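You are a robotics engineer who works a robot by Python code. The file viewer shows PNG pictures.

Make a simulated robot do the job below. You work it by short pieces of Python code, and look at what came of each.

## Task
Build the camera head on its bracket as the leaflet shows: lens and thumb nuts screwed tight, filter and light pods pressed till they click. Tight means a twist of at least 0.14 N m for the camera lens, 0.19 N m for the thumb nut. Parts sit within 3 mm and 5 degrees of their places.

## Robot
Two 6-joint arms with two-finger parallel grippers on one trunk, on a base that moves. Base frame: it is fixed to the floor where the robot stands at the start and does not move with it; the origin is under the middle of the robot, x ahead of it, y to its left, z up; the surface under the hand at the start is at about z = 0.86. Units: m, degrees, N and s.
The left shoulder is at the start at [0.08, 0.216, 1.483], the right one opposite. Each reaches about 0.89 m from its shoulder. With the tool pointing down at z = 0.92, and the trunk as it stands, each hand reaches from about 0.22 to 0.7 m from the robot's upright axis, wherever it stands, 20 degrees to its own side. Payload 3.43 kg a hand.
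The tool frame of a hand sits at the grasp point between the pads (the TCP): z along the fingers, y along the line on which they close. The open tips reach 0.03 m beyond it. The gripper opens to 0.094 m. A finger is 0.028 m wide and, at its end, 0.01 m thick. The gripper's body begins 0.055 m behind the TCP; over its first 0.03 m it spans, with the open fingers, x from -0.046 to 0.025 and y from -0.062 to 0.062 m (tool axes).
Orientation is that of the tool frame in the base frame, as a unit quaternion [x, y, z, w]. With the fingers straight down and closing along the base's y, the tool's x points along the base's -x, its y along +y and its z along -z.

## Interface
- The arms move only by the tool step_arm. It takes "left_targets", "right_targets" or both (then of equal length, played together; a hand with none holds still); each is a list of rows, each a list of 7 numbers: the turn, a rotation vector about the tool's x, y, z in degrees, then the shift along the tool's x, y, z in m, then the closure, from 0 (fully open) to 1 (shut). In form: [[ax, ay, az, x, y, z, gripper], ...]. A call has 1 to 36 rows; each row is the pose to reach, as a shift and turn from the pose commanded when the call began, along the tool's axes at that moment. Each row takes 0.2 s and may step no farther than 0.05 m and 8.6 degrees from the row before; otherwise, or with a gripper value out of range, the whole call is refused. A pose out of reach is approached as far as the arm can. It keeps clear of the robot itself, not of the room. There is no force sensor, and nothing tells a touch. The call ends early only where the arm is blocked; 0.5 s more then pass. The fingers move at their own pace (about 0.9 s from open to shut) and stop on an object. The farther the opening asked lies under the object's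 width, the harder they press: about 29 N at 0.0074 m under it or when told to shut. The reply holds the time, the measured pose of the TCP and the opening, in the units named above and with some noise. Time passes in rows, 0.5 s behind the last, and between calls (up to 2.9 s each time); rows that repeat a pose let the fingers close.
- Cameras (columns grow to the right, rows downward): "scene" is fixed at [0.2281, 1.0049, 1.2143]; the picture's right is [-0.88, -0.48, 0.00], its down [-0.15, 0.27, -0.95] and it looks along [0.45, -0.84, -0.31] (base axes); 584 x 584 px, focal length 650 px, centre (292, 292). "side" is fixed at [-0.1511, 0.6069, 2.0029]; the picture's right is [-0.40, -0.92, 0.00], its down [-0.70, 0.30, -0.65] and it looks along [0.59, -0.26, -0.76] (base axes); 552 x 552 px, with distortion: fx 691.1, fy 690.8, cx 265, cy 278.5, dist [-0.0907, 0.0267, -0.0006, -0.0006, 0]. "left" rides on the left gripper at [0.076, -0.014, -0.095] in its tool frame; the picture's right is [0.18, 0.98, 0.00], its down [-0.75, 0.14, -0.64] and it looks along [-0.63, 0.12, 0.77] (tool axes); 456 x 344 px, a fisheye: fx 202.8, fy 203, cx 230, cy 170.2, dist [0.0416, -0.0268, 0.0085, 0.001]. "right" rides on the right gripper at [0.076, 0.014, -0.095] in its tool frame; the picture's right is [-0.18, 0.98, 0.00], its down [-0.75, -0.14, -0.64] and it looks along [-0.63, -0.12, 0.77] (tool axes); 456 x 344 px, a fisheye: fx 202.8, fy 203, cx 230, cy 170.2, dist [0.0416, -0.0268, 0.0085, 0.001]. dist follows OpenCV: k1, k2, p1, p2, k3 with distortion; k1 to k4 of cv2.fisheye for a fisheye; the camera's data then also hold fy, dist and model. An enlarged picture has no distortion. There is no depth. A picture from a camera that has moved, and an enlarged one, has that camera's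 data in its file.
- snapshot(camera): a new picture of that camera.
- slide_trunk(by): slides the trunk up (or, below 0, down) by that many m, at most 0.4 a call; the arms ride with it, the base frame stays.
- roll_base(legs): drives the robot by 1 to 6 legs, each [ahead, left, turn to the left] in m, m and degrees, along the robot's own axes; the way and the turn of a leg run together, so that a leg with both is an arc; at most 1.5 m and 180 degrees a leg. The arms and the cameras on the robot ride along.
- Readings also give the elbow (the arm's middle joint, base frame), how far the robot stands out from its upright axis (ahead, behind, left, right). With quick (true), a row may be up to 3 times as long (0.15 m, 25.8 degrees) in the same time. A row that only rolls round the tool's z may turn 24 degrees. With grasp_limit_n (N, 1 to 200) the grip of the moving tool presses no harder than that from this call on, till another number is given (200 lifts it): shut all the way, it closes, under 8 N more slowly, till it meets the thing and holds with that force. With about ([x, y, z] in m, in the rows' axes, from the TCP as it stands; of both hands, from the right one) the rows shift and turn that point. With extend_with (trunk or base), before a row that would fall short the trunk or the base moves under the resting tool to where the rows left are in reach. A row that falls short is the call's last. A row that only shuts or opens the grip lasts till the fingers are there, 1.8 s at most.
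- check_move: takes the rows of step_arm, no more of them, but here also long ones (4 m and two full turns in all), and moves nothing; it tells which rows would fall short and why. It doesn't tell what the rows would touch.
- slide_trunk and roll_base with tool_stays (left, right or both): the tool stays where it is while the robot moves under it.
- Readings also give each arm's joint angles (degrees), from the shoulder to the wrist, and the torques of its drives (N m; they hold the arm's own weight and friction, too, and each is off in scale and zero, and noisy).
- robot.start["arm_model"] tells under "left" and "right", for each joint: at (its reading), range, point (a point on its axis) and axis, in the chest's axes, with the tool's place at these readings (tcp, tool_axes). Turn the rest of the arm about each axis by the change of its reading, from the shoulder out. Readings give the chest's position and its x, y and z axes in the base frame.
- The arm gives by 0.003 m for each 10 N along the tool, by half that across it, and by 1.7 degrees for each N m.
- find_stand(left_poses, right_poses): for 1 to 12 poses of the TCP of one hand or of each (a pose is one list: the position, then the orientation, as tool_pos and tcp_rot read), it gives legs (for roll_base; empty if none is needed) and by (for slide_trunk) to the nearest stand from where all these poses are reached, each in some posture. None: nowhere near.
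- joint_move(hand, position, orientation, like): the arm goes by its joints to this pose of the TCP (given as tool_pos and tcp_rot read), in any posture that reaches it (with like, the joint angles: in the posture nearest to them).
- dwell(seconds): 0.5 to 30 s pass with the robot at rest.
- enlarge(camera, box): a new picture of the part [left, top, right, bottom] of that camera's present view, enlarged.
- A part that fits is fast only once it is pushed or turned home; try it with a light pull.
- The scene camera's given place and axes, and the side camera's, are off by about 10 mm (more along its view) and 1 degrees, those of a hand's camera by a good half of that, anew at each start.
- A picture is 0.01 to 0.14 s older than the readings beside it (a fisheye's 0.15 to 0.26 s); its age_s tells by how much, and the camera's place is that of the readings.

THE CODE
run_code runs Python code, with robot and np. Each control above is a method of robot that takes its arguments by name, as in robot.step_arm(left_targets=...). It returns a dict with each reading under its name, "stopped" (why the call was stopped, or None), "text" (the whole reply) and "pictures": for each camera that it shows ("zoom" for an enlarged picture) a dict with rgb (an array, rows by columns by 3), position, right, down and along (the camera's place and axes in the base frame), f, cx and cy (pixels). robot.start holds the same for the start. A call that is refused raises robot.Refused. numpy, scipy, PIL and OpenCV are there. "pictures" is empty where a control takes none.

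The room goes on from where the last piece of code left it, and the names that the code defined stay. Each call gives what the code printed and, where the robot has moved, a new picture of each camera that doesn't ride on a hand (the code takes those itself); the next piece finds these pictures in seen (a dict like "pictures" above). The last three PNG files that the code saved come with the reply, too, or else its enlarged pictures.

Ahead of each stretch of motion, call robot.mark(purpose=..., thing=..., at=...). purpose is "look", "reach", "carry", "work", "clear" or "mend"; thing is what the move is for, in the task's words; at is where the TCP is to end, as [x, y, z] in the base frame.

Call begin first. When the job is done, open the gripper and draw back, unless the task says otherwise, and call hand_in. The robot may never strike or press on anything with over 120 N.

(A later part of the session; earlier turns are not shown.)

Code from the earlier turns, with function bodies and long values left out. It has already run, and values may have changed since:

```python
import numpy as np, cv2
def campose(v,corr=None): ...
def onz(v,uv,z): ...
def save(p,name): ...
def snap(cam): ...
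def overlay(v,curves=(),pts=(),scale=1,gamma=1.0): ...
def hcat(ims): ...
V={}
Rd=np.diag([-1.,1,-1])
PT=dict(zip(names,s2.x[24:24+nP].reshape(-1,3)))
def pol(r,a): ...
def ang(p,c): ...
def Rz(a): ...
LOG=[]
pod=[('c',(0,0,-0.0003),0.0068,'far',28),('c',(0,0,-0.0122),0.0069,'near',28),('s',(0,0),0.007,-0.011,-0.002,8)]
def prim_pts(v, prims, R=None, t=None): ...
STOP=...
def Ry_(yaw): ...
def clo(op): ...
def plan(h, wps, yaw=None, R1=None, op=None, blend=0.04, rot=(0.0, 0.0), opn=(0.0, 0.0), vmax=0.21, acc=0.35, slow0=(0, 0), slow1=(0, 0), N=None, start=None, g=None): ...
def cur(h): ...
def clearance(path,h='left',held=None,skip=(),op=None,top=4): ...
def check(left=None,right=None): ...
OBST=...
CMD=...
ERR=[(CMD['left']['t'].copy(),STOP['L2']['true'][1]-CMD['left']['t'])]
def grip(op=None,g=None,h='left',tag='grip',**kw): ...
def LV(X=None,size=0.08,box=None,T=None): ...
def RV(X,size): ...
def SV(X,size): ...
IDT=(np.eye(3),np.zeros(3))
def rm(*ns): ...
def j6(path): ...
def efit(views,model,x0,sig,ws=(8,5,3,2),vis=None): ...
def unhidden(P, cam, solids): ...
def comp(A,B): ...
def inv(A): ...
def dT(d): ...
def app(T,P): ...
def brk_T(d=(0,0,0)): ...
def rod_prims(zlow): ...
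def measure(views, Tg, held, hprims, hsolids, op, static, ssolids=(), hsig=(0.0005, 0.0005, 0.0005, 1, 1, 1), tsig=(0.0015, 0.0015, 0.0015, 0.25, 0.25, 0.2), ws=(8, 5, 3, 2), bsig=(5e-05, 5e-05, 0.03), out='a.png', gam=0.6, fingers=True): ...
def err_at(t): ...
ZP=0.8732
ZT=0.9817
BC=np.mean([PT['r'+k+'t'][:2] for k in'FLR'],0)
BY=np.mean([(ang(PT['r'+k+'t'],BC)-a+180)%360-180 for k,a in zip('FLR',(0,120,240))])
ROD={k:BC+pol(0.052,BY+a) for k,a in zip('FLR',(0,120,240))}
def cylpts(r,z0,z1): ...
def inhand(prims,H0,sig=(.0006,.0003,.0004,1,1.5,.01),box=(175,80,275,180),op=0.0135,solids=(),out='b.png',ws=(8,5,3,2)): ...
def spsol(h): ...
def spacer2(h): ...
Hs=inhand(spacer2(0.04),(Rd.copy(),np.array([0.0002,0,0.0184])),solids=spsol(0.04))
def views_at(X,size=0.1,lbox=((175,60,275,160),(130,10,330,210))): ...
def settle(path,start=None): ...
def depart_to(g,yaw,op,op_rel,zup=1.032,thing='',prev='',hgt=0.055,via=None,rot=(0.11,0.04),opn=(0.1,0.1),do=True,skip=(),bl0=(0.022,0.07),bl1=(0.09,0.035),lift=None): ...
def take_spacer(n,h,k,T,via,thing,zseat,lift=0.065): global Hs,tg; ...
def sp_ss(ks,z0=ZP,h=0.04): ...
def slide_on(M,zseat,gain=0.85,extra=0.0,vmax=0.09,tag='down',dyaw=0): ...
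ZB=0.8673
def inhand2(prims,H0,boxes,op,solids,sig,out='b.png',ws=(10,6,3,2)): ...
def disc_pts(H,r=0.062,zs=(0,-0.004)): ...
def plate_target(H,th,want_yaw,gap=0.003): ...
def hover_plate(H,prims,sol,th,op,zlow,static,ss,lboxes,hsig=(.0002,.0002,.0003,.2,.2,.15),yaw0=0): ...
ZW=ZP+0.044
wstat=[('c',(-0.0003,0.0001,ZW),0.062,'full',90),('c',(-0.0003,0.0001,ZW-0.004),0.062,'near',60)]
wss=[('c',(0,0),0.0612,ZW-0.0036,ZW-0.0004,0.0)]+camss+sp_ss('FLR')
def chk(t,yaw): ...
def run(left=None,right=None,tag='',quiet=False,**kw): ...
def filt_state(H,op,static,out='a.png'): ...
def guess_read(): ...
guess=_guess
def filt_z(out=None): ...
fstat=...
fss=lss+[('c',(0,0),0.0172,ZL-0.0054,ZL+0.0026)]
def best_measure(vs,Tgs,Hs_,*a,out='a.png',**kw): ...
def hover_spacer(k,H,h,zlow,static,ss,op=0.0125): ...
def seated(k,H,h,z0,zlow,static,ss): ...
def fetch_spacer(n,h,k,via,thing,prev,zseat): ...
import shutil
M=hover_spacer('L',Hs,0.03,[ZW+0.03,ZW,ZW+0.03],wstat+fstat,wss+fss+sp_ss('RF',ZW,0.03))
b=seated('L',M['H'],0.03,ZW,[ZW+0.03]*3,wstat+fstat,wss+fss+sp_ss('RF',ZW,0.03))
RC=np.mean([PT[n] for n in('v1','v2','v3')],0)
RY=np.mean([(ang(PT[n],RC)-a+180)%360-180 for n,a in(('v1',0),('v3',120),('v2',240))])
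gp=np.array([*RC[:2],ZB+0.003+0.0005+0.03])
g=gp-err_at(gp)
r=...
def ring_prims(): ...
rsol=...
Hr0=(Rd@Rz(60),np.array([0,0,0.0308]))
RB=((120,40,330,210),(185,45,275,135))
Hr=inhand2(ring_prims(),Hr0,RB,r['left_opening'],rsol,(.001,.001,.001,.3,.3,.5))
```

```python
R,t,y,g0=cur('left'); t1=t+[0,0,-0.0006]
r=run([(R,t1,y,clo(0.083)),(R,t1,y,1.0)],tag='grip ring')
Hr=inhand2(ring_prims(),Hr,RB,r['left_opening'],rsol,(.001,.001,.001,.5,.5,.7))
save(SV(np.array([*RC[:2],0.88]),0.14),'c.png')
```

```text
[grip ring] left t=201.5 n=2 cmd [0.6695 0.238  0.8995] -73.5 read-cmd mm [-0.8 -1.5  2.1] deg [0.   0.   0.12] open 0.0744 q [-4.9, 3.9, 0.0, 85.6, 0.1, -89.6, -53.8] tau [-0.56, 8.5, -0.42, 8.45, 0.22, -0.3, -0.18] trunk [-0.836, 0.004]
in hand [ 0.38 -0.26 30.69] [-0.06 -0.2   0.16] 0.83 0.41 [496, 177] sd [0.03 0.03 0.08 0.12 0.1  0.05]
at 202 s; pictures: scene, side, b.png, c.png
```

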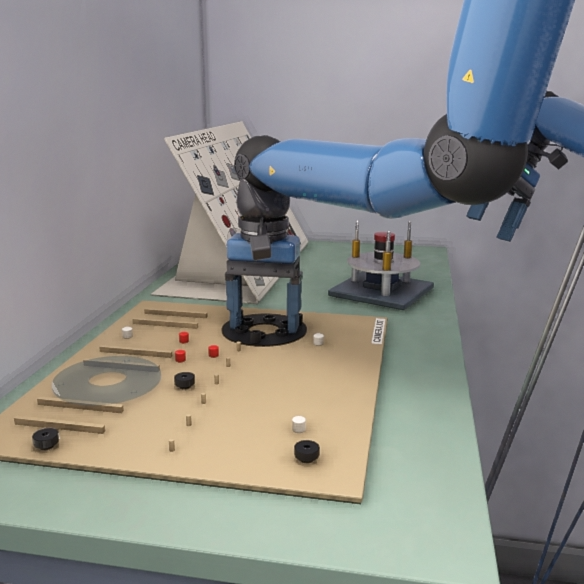

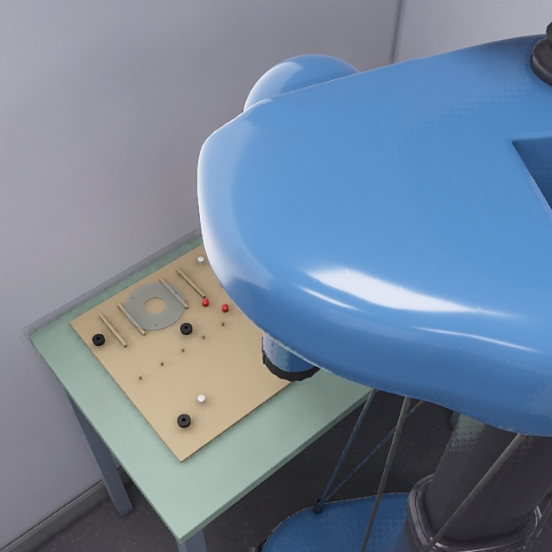

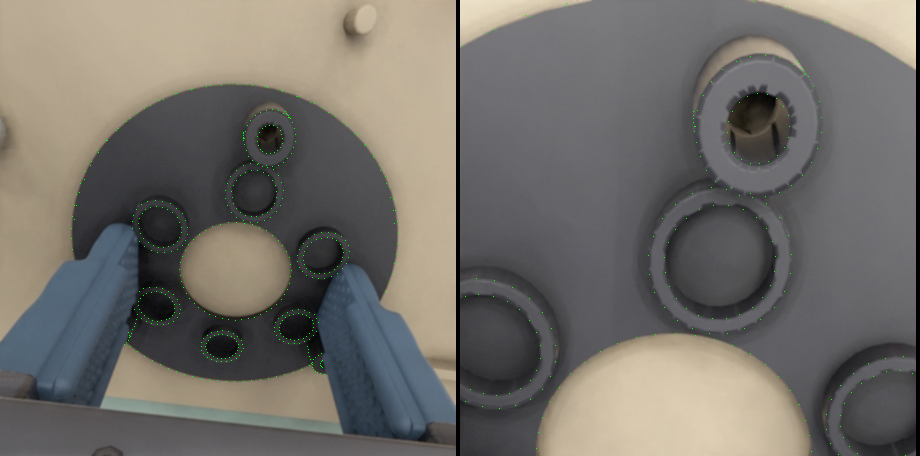

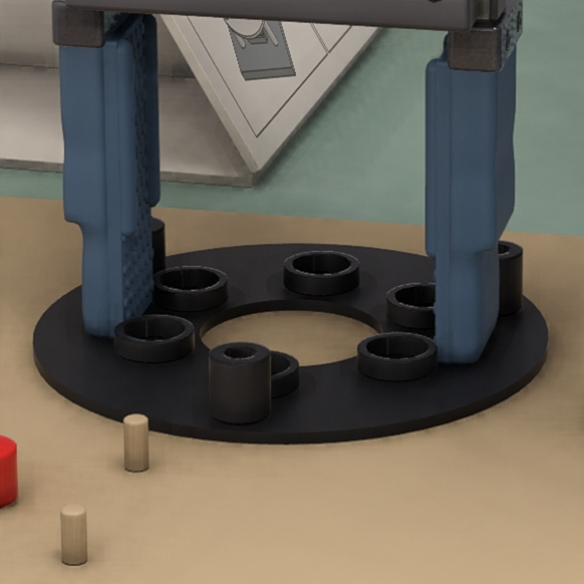

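```python
rm('ring','v1','v2','v3',*['so%d'%k for k in range(6)])
tg,yw=plate_target(Hr,0.003,BY); t0=CMD['left']['t'].copy()
pl=settle(plan('left',[t0+[0,0,0.075],(0.612,0.125,1.03),tg+[0,0,0.012],tg],yaw=yw,blend=[(0.05,0.04),(0.04,0.06),(0.015,0.007)],rot=(0.03,0.05),slow0=(0.01,0.04),slow1=(0.008,0.03),vmax=0.17,acc=0.25))
print(len(pl),tg,yw,clearance(pl,held=disc_pts(Hr,zs=(0,-0.003)),op=0.076,top=6),j6(pl))
robot.mark(purpose='carry',thing='black ring',at=[*tg[:2],ZW+0.033+0.0307])
r=run(pl,tag='ring hover')
bss=sp_ss('FLR',ZW,0.03)
M=hover_plate(Hr,ring_prims(),rsol,0.003,0.076,[ZW+0.03]*3,wstat+fstat,wss+fss+bss,RB)
```

```text
18 [ 0.58391851 -0.02634699  1.01767575] -64.30723597819518 [('held:rodL', np.float64(2.1), 17), ('held:rodF', np.float64(2.3), 17), ('held:rodR', np.float64(2.5), 17), ('hand:rodR', np.float64(11.9), 17), ('hand:rodF', np.float64(11.9), 17), ('held:pegb3', np.float64(15.7), 0)] j4 min 85 j6 min -111.3 j7 -54..-9
[ring hover] left t=205.4 n=18 cmd [ 0.5839 -0.0263  1.0177] -64.3 read-cmd mm [-0.7  0.2 -0.2] deg [-0.1   0.06 -0.12] open 0.0744 q [-40.6, 20.0, 0.0, 85.0, 0.1, -104.9, -9.1] tau [-0.97, 13.69, -0.44, 10.85, -0.14, 0.12, -0.07] trunk [-0.836, 0.004]
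fit 0.82 0.44 [646, 520, 118, 579, 198] | tool-cmd mm [-0.03 -1.35 -0.12] deg [ 0.26 -0.25 -0.04] sd [0.07 0.11 0.08] | right [0.5  0.26 1.3 ] | bracket [-0.04 -0.02] -0.01
   held in tool [ 0.32 -0.25 30.67] d [ 0.22 -0.01  0.08] | world [583.66 -27.38 986.89] tilt [-0.12 -0.04] yaw -4.42
holes - tips mm [[-0.79, -0.16, 2.23], [-0.68, -0.01, 2.07], [-0.87, 0.0, 2.25]]
mean [-0.78 -0.06  2.19] yaw -0.12
at 205 s; pictures: scene, side, a.png
```

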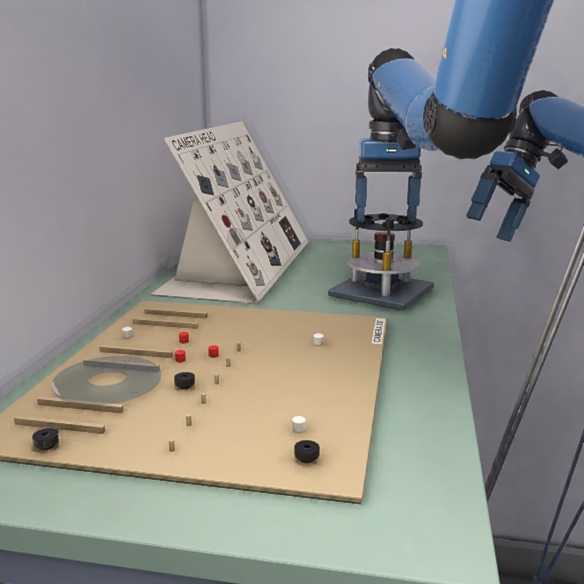

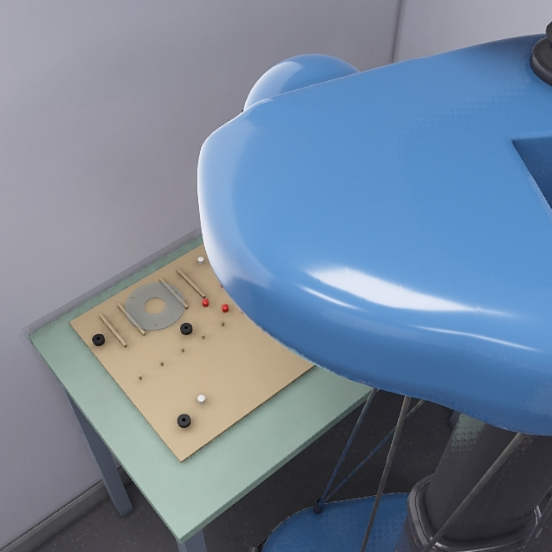

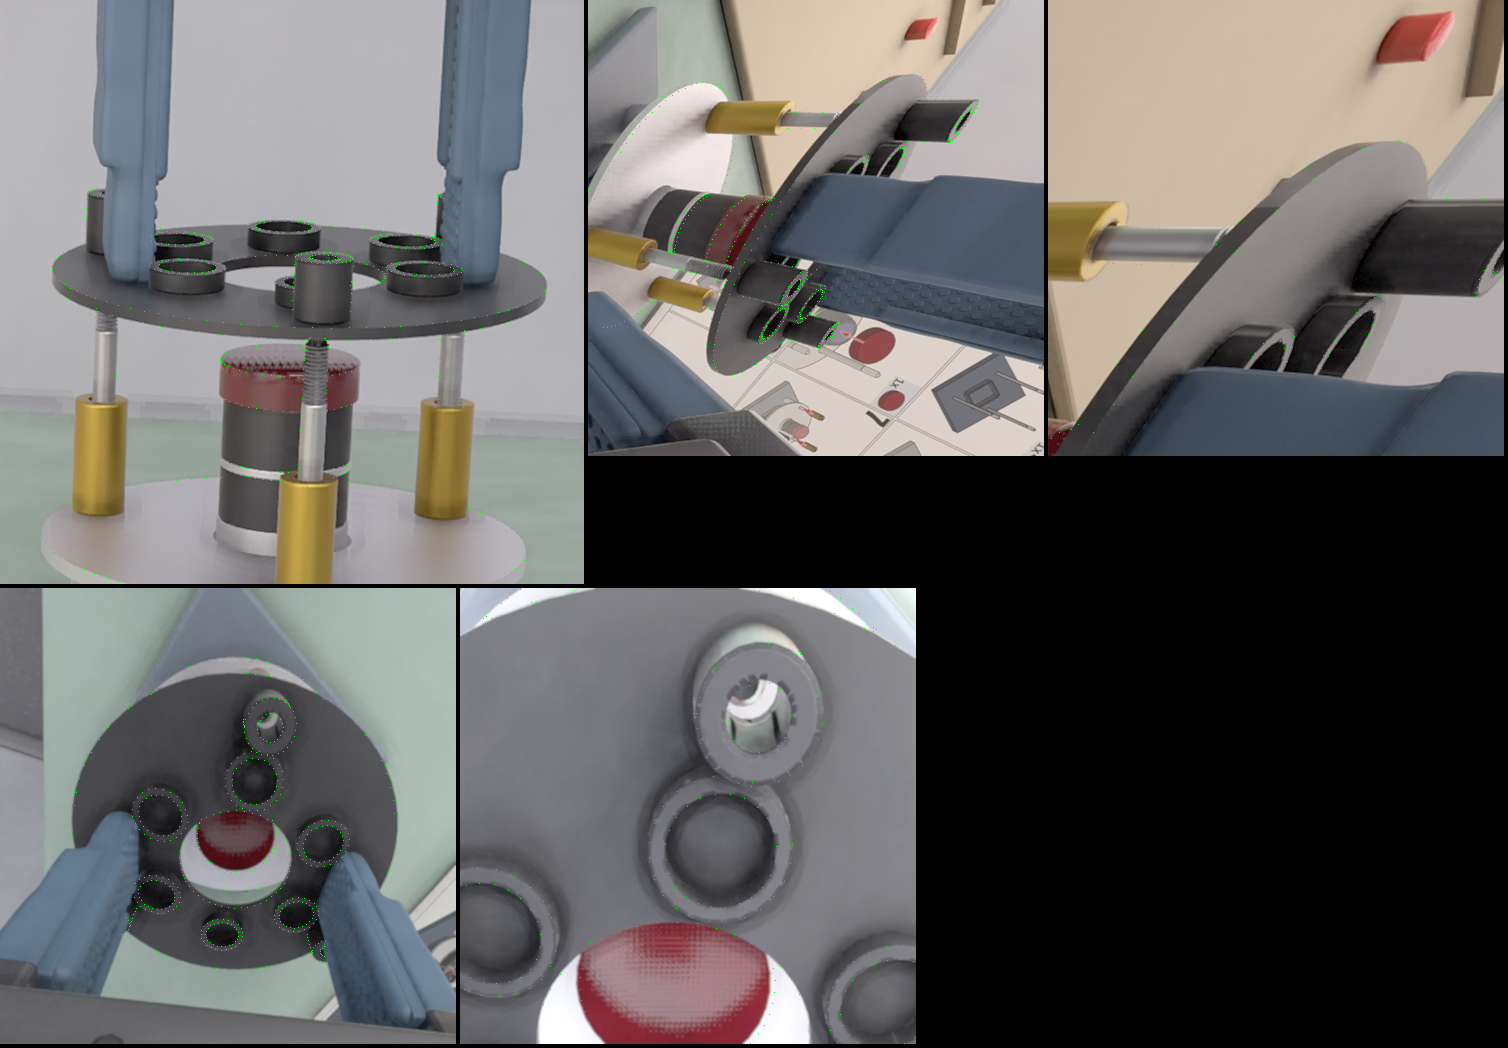

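```python
r=slide_on(M,ZW+0.03,gain=0.6,vmax=0.04,tag='ring down',extra=0.0003)
X=np.array([*BC,0.95]); vs=[SV(X,0.15),RV(X,0.15)]+[LV(box=list(b)) for b in RB]
M=measure(vs,guess(),M['H'],ring_prims(),rsol,0.076,rod_prims([ZW+0.048]*3)+wstat+fstat,wss+fss+bss,hsig=(.0003,.0003,.0006,.5,.5,.3))
print('ring over seat',(M['W'][1]-[*BC,ZW+0.033])*1000)
```

```text
[ring down] left t=207.5 n=9 cmd [ 0.5844 -0.0263  0.9807] -64.3 read-cmd mm [ 0.5 -0.8 -0.5] deg [-0.1   0.06  0.04] open 0.0744 q [-40.6, 19.6, 0.0, 79.1, 0.1, -98.6, -9.0] tau [0.74, 14.51, -0.52, 10.36, -0.23, 1.08, -0.2] trunk [-0.836, 0.004]
fit 0.78 0.46 [547, 361, 616, 229] | tool-cmd mm [ 0.77 -1.57  0.24] deg [ 0.32 -0.1   0.05] sd [0.06 0.07 0.08] | right [ 0.79 -0.43  0.47] | bracket [ 0.03 -0.03] 0.0
   held in tool [ 0.28 -0.24 30.68] d [-0.08  0.14  0.02] | world [584.87 -27.56 950.26] tilt [0.1  0.09] yaw -4.35
ring over seat [ 0.43214995 -0.23219579  0.05539897]
at 208 s; pictures: scene, side, a.png
```

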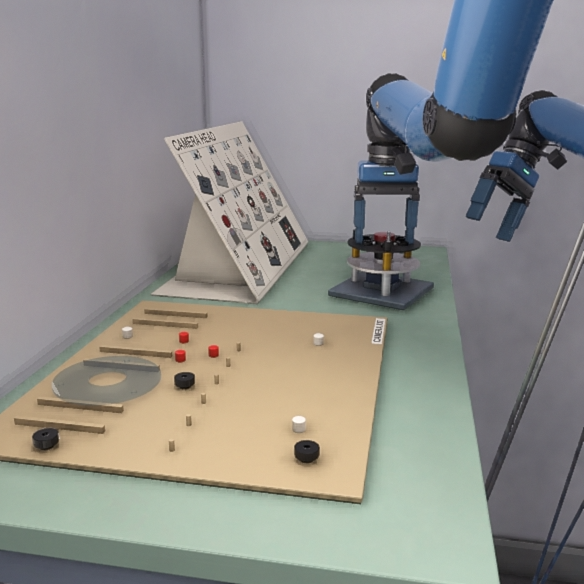

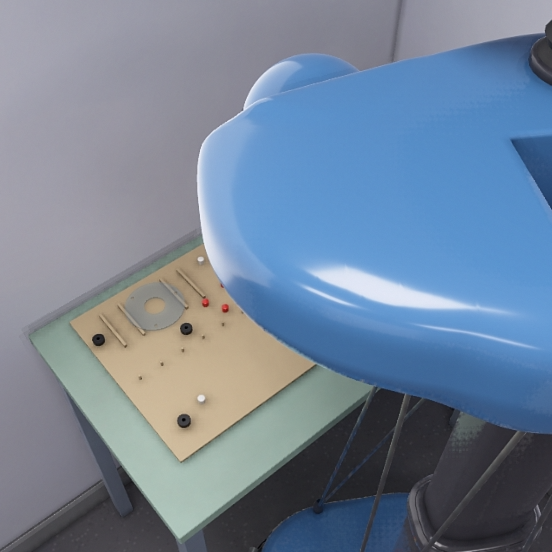

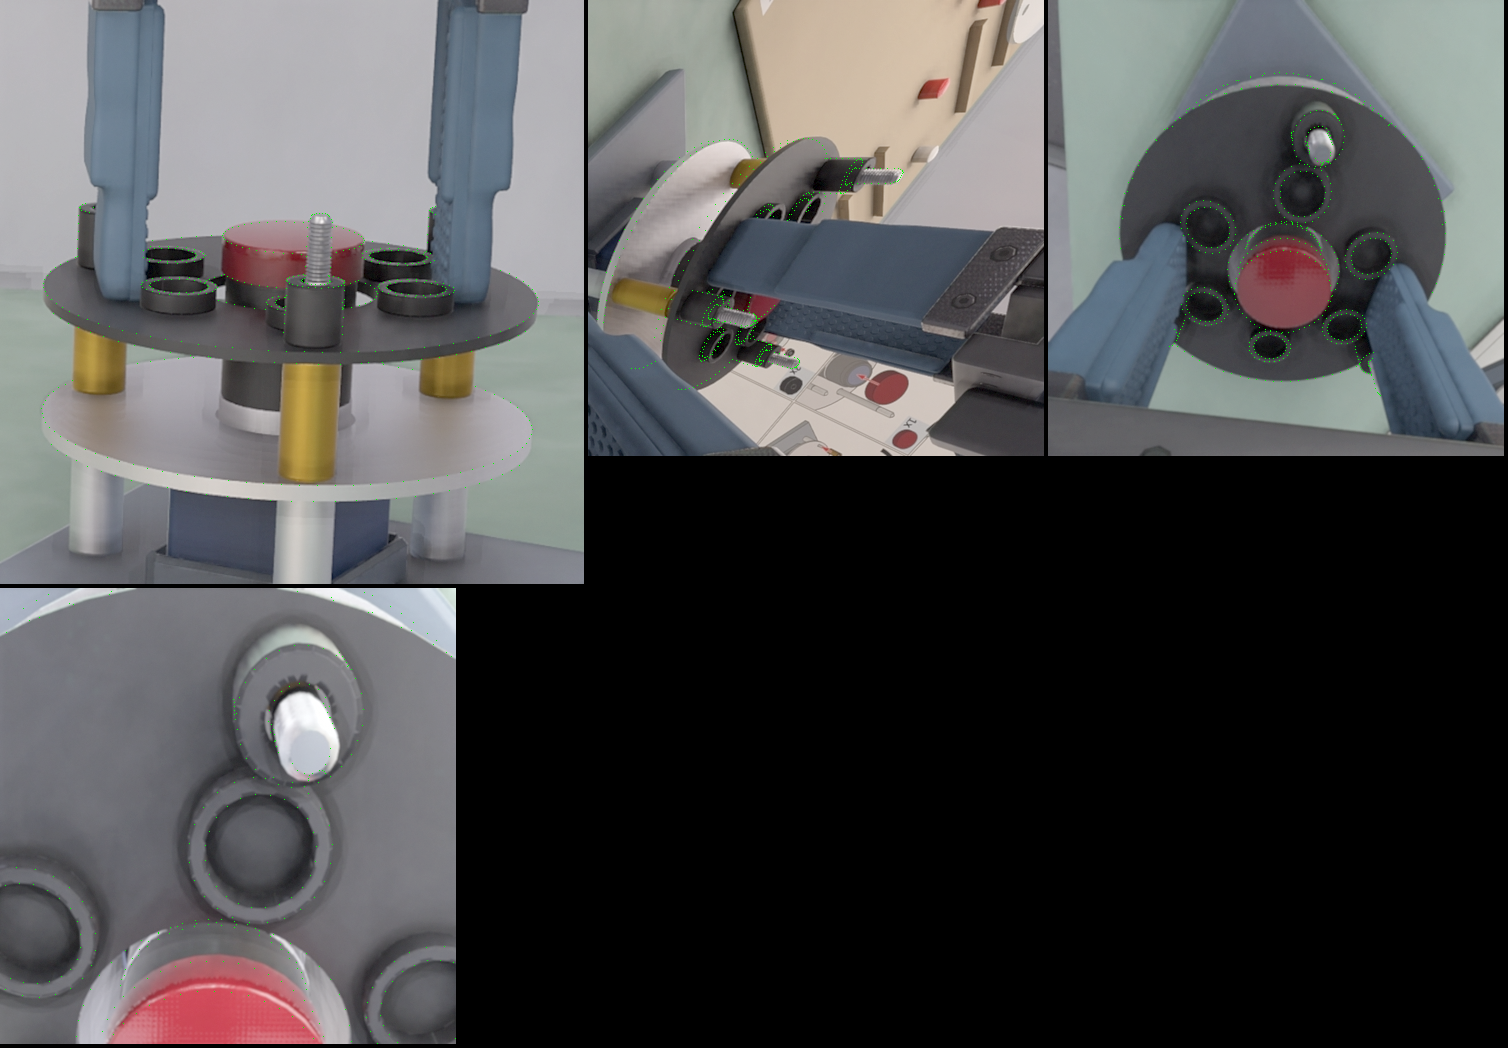

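```python
ERR.append((CMD['left']['t'].copy(),np.array([0.0008,-0.0015,0.0003])))
ZR=ZW+0.033
bars=[(V['D1'],(91,129),(165,216)),(V['D1'],(145,98),(219,183)),(V['D1'],(267,27),(343,105)),(V['D1'],(316,0),(392,75)),(V['D2'],(98,112),(181,188)),(V['D2'],(145,84),(229,158))]
for i,(v,a,b) in enumerate(bars):
    A,B_=onz(v,a,ZB+0.008),onz(v,b,ZB+0.008); print(i,A.round(4),B_.round(4))
    for k,u in enumerate(np.linspace(0,1,22)): OBST['bar%d_%d'%(i,k)]=(*(A+(B_-A)*u)[:2],0.004,ZB+0.008)
rm('bF','bL','bR','wplate','camring'); OBST['ringpl']=(*BC,0.062,ZR)
for k in'FLR': OBST['sl'+k]=(*ROD[k],0.007,ZR+0.015)
for k in range(6): OBST['so%d'%k]=(*(BC+pol(0.034,BY+60*k)),0.0094,ZR+0.005)
def pod_pick_pose(n,yaw,xoff):
    gp=np.array([*PT[n][:2],ZB+0.0062+0.0307])-Ry_(yaw)@[xoff,-0.0002,0]; return gp-err_at(gp)
g=pod_pick_pose('rA',-4.3,-0.0016)
r=depart_to(g,-4.3,0.024,0.086,thing='red light pod',prev='black ring',hgt=0.04,zup=1.034,rot=(0.06,0.04),opn=(0.06,0.06))
vs=[SV(PT['rA']-[0,0,0.006],0.05),LV(box=[190,90,260,160],T=IDT)]; save(hcat(vs),'a.png')
# register the parked hand's camera and the ring anew
def ring_stat(dx=0,dy=0,dyaw=0):
    out=[]; Rm=Rz(dyaw)[:2,:2]
    for q in ring_prims():
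        if q[0]=='c': out.append(('c',(*(Rm@np.array(q[1][:2])+[dx,dy]),ZR+q[1][2]),*q[2:]))
        else: out.append(('s',Rm@np.array(q[1])+[dx,dy],q[2],ZR+q[3],ZR+q[4],*q[5:]))
    return out
rss=[(s[0],s[1],s[2],s[3]+ZR,s[4]+ZR,*s[5:]) for s in rsol]
def reg_right(static,ss,zlow,out='c.png',X=None,size=0.15):
    X=np.array([*BC,0.945]) if X is None else X; vs=[RV(X,size),RV(X+[0,0,0.015],0.09)]; T0=STOP['R2']['true']; c=campose(vs[0])[1]; B=brk_T(); pr=rod_prims(zlow)+static
    def m(x,v):
        P,T=prim_pts(v,pr,*B); D=dT(x); return (P-c)@D[0].T+c+D[1],T
    so=[('g',T0,0.094),('g',guess(),LOG[-1][1]['left_opening'])]+[('c',B,pol(0.052,a),0.0026,ZP,ZT-0.001) for a in(0,120,240)]+[(s[0],B,*s[1:]) for s in ss]
    vis=lambda x,v: unhidden(prim_pts(v,pr,*B)[0],c,so)
    x,q=efit(vs,m,np.zeros(6),[.002,.002,.002,.2,.2,.2],ws=(14,10,6,4,2,2),vis=vis); D=dT(x)
    Mx=(D[0],c+D[1]-D[0]@c); STOP['R2']['true']=comp(inv(Mx),T0); print('right moved',((STOP['R2']['true'][1]-T0[1])*1000).round(2),x[3:].round(2),q['inl'],q['n'])
    if out: save(hcat([overlay(v,[m(x,v)[0][v['_vis']]],gamma=0.6) for v in vs]),out)
reg_right(wstat+fstat+ring_stat(),wss+fss+bss+rss,[ZR+0.015]*3)
```

```text
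0 [0.7675 0.5919 0.8753] [0.6737 0.5638 0.8753]
1 [0.7796 0.5491 0.8753] [0.6859 0.5216 0.8753]
2 [0.8089 0.4479 0.8753] [0.7169 0.4198 0.8753]
3 [0.8197 0.406  0.8753] [0.729  0.378  0.8753]
4 [0.851  0.3043 0.8753] [0.7594 0.2761 0.8753]
5 [0.8636 0.2627 0.8753] [0.7721 0.2341 0.8753]
18 [('hand:ringpl', np.float64(2.7), 0), ('hand:so3', np.float64(3.9), 0), ('hand:rA', np.float64(4.3), 17), ('hand:so4', np.float64(4.3), 0), ('hand:so1', np.float64(4.7), 0)] j4 min 74 j6 min -107.1 j7 -14..6
[to red light pod] left t=212.5 n=18 cmd [0.7439 0.329  0.9035] -4.3 read-cmd mm [ 0.7 -2.  -0.1] deg [-0.12 -0.11  0.06] open 0.0239 q [10.0, 13.0, 0.0, 74.6, 0.2, -87.5, 0.4] tau [-0.42, 12.17, -0.4, 10.07, -0.05, 0.01, -0.09] trunk [-0.836, 0.004]
right moved [ 0.36 -0.05 -0.55] [-0.04 -0.16 -0.12] 0.83 [646, 624]
at 213 s; pictures: scene, side, a.png, c.png
```

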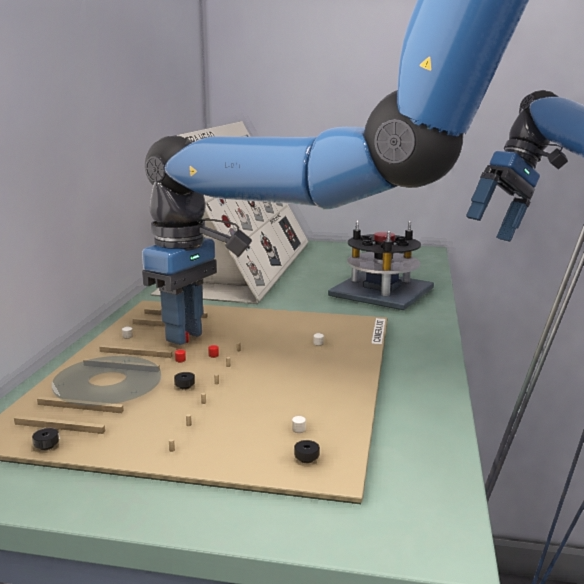

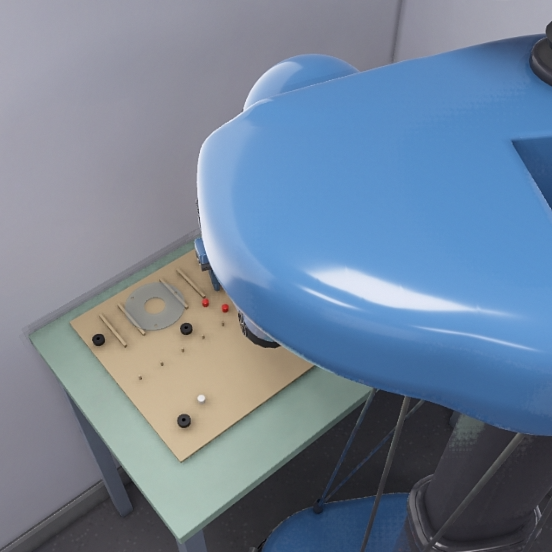

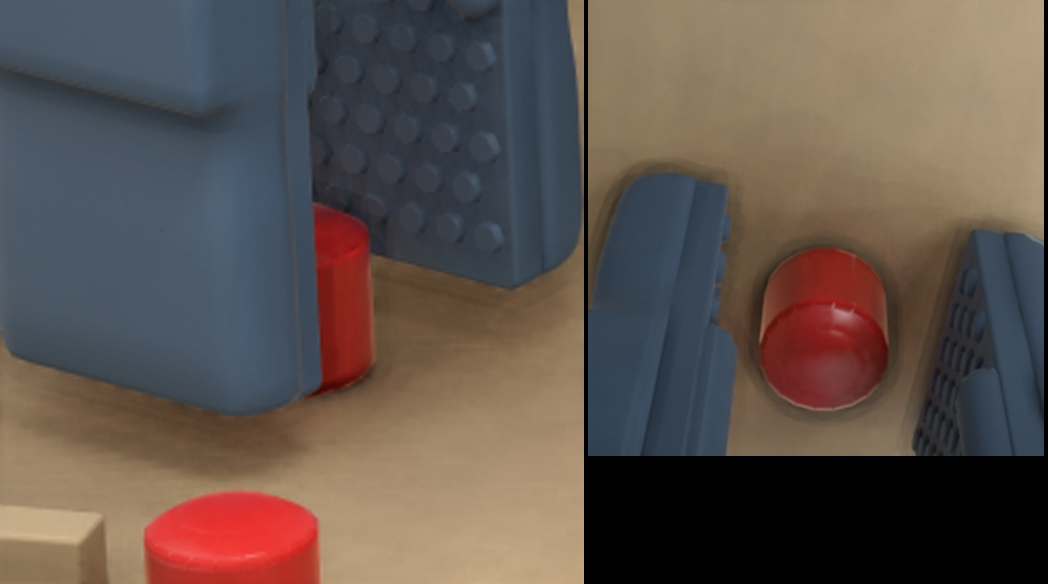

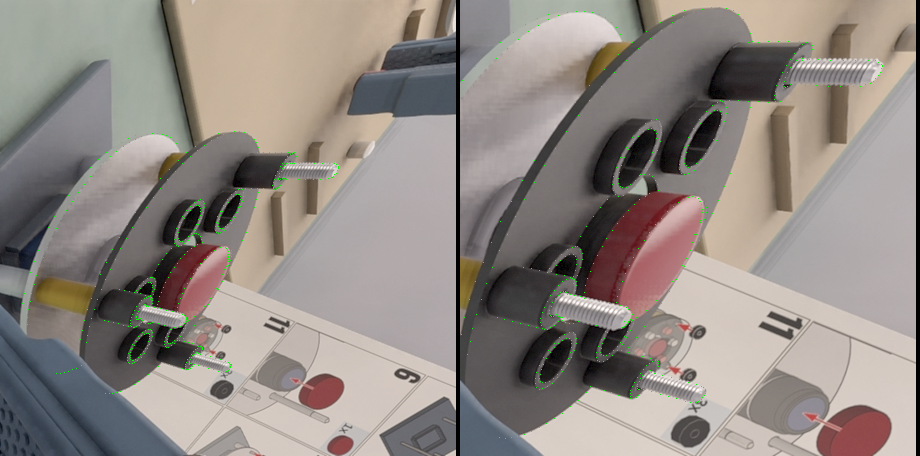

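```python
import os,inspect
import types
names=[k for k,v in list(globals().items()) if isinstance(v,types.FunctionType)]
v=snap('left'); save(cv2.resize(v['rgb'],None,fx=2,fy=2,interpolation=cv2.INTER_CUBIC),'a.png')
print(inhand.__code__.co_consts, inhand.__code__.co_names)
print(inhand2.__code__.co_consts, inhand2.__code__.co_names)
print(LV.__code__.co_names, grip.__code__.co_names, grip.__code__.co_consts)
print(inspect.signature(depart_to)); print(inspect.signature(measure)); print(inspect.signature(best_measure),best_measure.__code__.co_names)
H0=(CMD['left']['R'].T,np.array([-0.0016,0,0.024]))
psol=[('c',(0,0),0.0066,-0.012,-0.0005)]
H=inhand(pod,H0,sig=(.001,.001,.001,.3,.3,.01),op=0.024,solids=psol)
print(H)
```

```text
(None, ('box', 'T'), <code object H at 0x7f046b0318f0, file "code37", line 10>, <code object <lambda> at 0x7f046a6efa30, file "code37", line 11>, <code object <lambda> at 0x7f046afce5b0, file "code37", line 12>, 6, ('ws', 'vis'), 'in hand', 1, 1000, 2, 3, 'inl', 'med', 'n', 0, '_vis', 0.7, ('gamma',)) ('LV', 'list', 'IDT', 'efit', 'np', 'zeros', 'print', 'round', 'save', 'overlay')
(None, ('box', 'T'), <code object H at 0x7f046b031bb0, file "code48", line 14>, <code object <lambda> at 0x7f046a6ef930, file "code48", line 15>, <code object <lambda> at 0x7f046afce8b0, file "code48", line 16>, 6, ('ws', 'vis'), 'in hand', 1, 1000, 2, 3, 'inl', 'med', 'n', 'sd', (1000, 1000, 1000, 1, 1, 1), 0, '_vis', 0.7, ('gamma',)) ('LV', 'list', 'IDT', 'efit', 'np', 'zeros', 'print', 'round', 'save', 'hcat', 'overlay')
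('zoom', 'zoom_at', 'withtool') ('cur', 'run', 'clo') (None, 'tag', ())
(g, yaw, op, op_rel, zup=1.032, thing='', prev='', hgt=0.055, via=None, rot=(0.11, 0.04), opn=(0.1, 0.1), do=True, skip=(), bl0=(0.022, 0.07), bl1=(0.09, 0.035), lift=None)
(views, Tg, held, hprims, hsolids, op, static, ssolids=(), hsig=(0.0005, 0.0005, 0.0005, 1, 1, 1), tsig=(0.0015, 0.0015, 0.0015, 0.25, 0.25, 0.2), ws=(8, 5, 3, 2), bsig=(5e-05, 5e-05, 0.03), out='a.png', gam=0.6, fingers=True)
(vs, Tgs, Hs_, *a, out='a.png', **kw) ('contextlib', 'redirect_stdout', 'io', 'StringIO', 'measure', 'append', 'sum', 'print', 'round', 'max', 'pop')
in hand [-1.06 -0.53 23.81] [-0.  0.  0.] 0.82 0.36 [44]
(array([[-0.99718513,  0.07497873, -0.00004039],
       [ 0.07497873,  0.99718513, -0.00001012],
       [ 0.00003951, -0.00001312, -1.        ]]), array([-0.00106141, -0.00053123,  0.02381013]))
at 213 s; pictures: a.png, b.png
```

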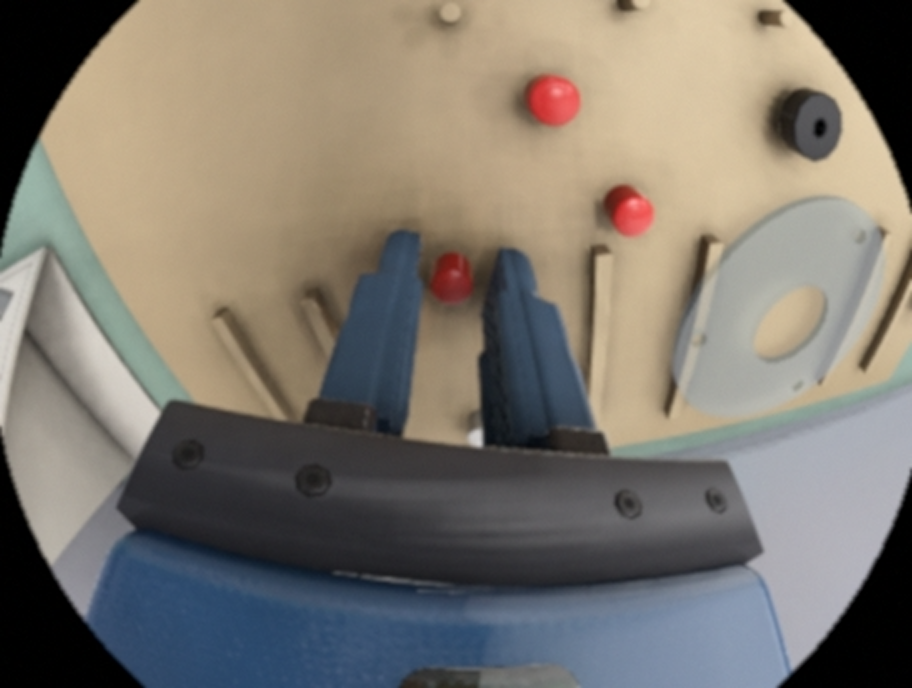

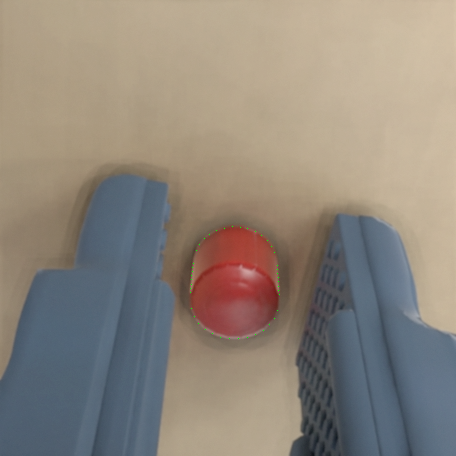

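```python
robot.mark(purpose='reach',thing='red light pod',at=CMD['left']['t'].tolist())
r=grip(g=1.0)
r=None
H0=(CMD['left']['R'].T,np.array([-0.0016,-0.00025,0.0247]))
H=inhand(pod,H0,sig=(.001,.0005,.0003,.3,.3,.01),op=0.0125,solids=psol)
for p in ring_stat(): print(p)
print(rss); print(fstat,fss)
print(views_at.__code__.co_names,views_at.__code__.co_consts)
```

```text
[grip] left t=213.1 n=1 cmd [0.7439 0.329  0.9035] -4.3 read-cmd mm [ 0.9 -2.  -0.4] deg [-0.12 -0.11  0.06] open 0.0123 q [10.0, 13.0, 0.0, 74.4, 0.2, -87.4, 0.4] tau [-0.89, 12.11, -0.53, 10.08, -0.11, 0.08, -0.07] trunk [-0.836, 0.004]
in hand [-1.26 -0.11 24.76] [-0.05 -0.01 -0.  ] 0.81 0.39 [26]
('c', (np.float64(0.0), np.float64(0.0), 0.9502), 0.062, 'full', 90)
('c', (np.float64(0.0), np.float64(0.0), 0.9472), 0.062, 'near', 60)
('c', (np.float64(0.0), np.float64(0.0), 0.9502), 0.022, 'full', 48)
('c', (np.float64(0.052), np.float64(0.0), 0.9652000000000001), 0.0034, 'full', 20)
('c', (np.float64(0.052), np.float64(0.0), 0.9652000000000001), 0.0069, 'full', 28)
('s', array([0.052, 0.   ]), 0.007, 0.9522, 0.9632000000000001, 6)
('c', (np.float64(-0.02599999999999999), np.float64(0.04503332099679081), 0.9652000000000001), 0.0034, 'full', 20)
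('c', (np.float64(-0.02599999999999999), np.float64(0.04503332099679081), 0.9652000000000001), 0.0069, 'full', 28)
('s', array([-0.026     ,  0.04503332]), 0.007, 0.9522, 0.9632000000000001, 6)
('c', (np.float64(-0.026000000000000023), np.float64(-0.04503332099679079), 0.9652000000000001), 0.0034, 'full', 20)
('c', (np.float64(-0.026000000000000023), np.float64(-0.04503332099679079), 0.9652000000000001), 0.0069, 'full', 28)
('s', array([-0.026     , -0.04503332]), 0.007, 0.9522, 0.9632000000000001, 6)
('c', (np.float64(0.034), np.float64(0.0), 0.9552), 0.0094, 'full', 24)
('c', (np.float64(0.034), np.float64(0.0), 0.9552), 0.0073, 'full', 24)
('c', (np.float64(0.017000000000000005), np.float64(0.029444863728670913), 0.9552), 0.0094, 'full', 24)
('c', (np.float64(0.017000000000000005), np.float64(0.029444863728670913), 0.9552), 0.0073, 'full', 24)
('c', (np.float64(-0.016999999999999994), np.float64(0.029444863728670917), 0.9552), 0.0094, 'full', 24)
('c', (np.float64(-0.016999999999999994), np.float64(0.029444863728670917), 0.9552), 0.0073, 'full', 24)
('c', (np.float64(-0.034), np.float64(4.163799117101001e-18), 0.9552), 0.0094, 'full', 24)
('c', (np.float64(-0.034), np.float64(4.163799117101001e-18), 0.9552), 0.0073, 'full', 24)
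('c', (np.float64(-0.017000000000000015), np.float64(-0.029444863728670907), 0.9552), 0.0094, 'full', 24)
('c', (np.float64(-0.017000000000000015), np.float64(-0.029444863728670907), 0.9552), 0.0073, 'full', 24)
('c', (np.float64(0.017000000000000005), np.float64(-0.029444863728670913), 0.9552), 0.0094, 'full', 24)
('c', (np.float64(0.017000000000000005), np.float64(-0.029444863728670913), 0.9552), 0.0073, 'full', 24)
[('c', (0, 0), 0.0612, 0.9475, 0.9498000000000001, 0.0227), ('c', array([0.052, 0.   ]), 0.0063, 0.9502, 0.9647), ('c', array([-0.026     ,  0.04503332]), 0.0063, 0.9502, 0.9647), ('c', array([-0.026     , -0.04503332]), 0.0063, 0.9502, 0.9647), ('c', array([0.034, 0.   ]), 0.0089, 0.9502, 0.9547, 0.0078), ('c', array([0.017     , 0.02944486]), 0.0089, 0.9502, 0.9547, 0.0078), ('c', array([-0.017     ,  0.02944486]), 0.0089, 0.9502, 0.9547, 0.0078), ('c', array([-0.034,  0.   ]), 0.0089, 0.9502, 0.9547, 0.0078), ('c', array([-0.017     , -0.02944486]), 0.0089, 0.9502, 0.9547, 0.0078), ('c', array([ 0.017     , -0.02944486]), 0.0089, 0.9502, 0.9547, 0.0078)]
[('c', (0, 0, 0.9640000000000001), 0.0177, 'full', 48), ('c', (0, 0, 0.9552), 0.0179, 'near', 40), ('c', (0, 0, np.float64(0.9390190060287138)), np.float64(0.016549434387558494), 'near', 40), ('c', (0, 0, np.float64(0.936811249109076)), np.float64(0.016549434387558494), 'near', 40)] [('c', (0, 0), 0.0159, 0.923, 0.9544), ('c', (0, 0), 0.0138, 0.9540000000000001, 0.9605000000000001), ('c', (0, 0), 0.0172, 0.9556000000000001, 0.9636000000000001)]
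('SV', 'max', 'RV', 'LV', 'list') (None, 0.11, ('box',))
at 213 s; pictures: scene, side, b.png
```

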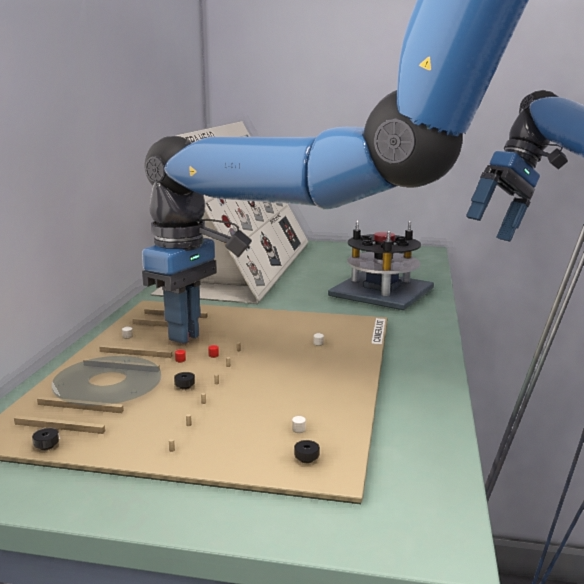

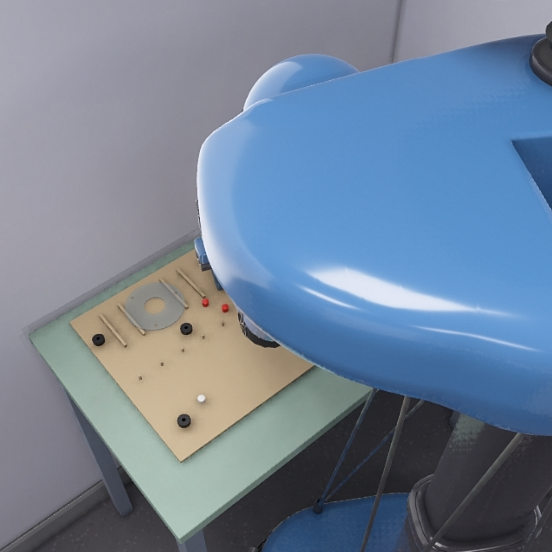

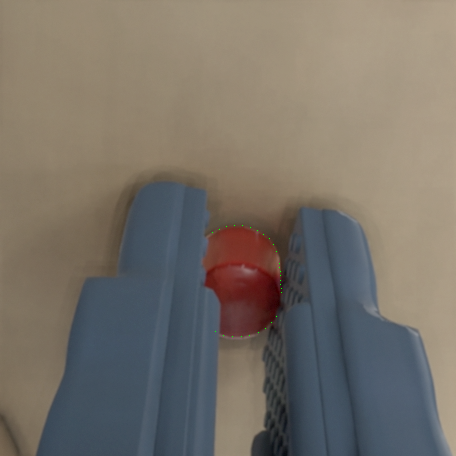

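```python
RO=np.array([0.0004,-0.0002])   # ring offset, base axes
def sock(k): return np.array(BC[:2])+RO+pol(0.034,BY+60*k)
PH=0.0122
def pod_target(k,H,yaw,zbot):
    R=Ry_(yaw); b=H[1]+H[0]@np.array([0,0,-PH]); t=np.r_[sock(k),zbot]-R@b
    return t
def pod_pts(H): return app(H,cylpts(0.007,-PH,0.0))
HP=H
tt=pod_target(0,HP,-4.3,0.961); tc=tt-np.array([0.0008,-0.0013,0.0005]); print(tt,tc)
t0=CMD['left']['t']
rm('rA')
path=settle(plan('left',[t0+[0,0,0.075],[0.665,0.12,1.036],[tc[0],tc[1],1.036],tc],yaw=-4.3,blend=[(0.055,0.08),0.08,(0.03,0.016)],slow0=(0.006,0.04),slow1=(0.02,0.05)))
print(len(path)); print(clearance(path,held=pod_pts(HP),op=0.0135,top=8)); print(check(path)); 
for p in path: print(p[1].round(4),end=' ')
```

```text
[ 0.61749962 -0.02989123  0.99796369] [ 0.61669962 -0.02859123  0.99746369]
Traceback (most recent call last):
  File "code94", line 12, in <module>
    path=settle(plan('left',[t0+[0,0,0.075],[0.665,0.12,1.036],[tc[0],tc[1],1.036],tc],yaw=-4.3,blend=[(0.055,0.08),0.08,(0.03,0.016)],slow0=(0.006,0.04),slow1=(0.02,0.05)))
                ~~~~^^^^^^^^^^^^^^^^^^^^^^^^^^^^^^^^^^^^^^^^^^^^^^^^^^^^^^^^^^^^^^^^^^^^^^^^^^^^^^^^^^^^^^^^^^^^^^^^^^^^^^^^^^^^^^^^^^^^^^^^^^^^^^^^^^^^^^^^^^^^^^^^^^^^^^^^
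ValueError: setting an array element with a sequence. The requested array has an inhomogeneous shape after 1 dimensions. The detected shape was (3,) + inhomogeneous part.
at 213 s; pictures: none, as the robot has not moved
```

```python
path=settle(plan('left',[t0+[0,0,0.075],[0.665,0.12,1.036],[tc[0],tc[1],1.036],tc],yaw=-4.3,blend=[(0.055,0.08),(0.08,0.08),(0.03,0.016)],slow0=(0.006,0.04),slow1=(0.02,0.05)))
print(len(path)); print(clearance(path,held=pod_pts(HP),op=0.0135,top=8)); print(check(path)); 
for p in path: print(p[1].round(4),end=' ')
```

```text
18
[('hand:slF', np.float64(2.5), 17), ('hand:lens', np.float64(3.4), 17), ('held:slF', np.float64(4.6), 15), ('hand:rodF', np.float64(5.0), 14), ('held:so0', np.float64(5.3), 17), ('held:lens', np.float64(8.5), 16), ('held:rodF', np.float64(8.6), 13), ('held:ringpl', np.float64(10.3), 17)]
every row is in reach
[0.7439 0.329  0.9103] [0.7439 0.3289 0.9271] [0.7411 0.3214 0.9554] [0.7321 0.2976 0.9807] [0.7185 0.2618 0.9969] [0.7043 0.224  1.0074] [0.69   0.1862 1.0178] [0.6759 0.1479 1.0264] [0.6621 0.109  1.0323] [0.6487 0.0696 1.0355] [0.6357 0.03   1.036 ] [ 0.6243 -0.0053  1.0358] [ 0.6175 -0.026   1.0282] [ 0.6167 -0.0286  1.015 ] [ 0.6167 -0.0286  1.0051] [ 0.6167 -0.0286  0.9996] [ 0.6167 -0.0286  0.9978] [ 0.6167 -0.0286  0.9975]
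at 213 s; pictures: scene, side
```

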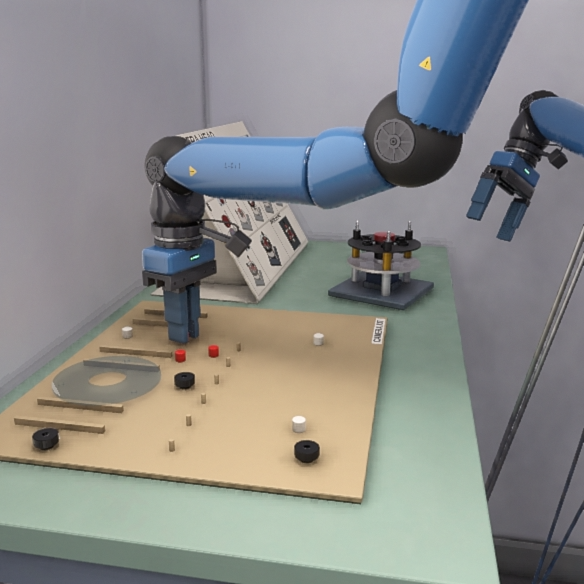

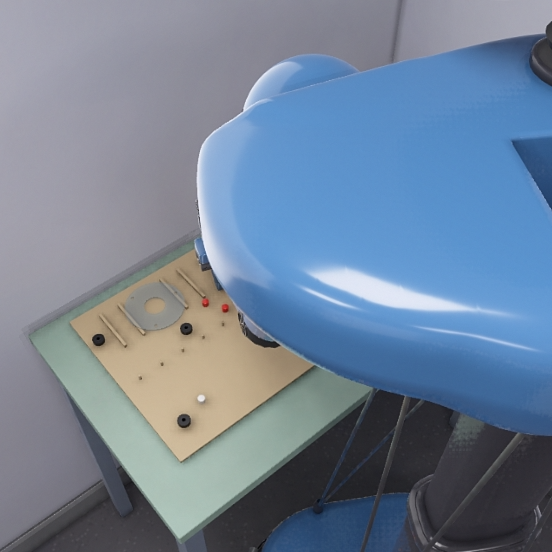

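```python
robot.mark(purpose='carry',thing='red light pod',at=(tt-[0,0,0.0108]).tolist())
run(path,tag='carry rA')
PLACED={}   # socket -> z of pod top origin
def ring_local(ks=None):
    pr=ring_stat(); 
    return pr
def placed_prims():
    pr=[]
    for k,z in PLACED.items():
        p=pol(0.034,60*k); pr+=[('c',(*p,z-0.0003),0.0068,'far',20),('s',p,0.007,ZR+0.0058,z-0.002,4)]
    return pr
def placed_ss(): return [('c',pol(0.034,60*k),0.0066,ZR,z-0.0003) for k,z in PLACED.items()]
def pod_views(k,z=0.958):
    X=np.r_[sock(k),z]
    return [SV(X,0.11),RV(X,0.09),LV(box=[175,80,275,180]),LV(box=[130,10,330,210])]
def sock_prims(k):
    p=pol(0.034,60*k)
    return [('c',(*p,ZR+0.005),0.0094,'full',48),('c',(*p,ZR+0.005),0.0073,'full',48),('c',(*p,ZR),0.0094,'near',36),('s',p,0.0094,ZR+0.001,ZR+0.004,4)]
def hover_pod(k,H,op=0.0135,Tg=None,hsig=(.0004,.0002,.0003,.5,.5,.01),vs=None,ws=(8,5,3,2)):
    global VS
    VS=vs=vs or pod_views(k)
    st=ring_stat()+sock_prims(k)+placed_prims()
    M=measure(vs,Tg or guess(),H,pod,psol,op,st,rss+fss+placed_ss(),hsig=hsig,bsig=(.0004,.0004,.2),ws=ws)
    b=M['W'][1]+M['W'][0]@np.array([0,0,-PH]); s=app(M['B'],np.r_[pol(0.034,60*k),ZR])
    M['d']=b-s; print('   pod foot - socket floor (mm)',(M['d']*1000).round(2))
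    return M
M=hover_pod(0,HP)
```

```text
[carry rA] left t=217.1 n=18 cmd [ 0.6167 -0.0286  0.9975] -4.3 read-cmd mm [-0.6 -1.8  0.8] deg [-0.11  0.    0.06] open 0.0123 q [-37.7, 23.3, 0.0, 76.3, 0.1, -99.5, 48.1] tau [-0.81, 15.15, -0.66, 10.49, -0.06, 0.17, -0.06] trunk [-0.836, 0.004]
fit 0.85 0.38 [413, 401, 218, 531] | tool-cmd mm [-0.02 -0.87  0.96] deg [-0.1   0.02  0.16] sd [0.11 0.13 0.09] | right [-0.24  0.22 -0.1 ] | bracket [ 0.34 -0.16] -0.14
   held in tool [-1.06 -0.09 24.49] d [ 0.05 -0.02  0.  ] | world [617.72 -29.67 973.93] tilt [-0.1  -0.02] yaw 0.16
   pod foot - socket floor (mm) [-0.96  0.43 11.53]
at 217 s; pictures: scene, side, a.png
```

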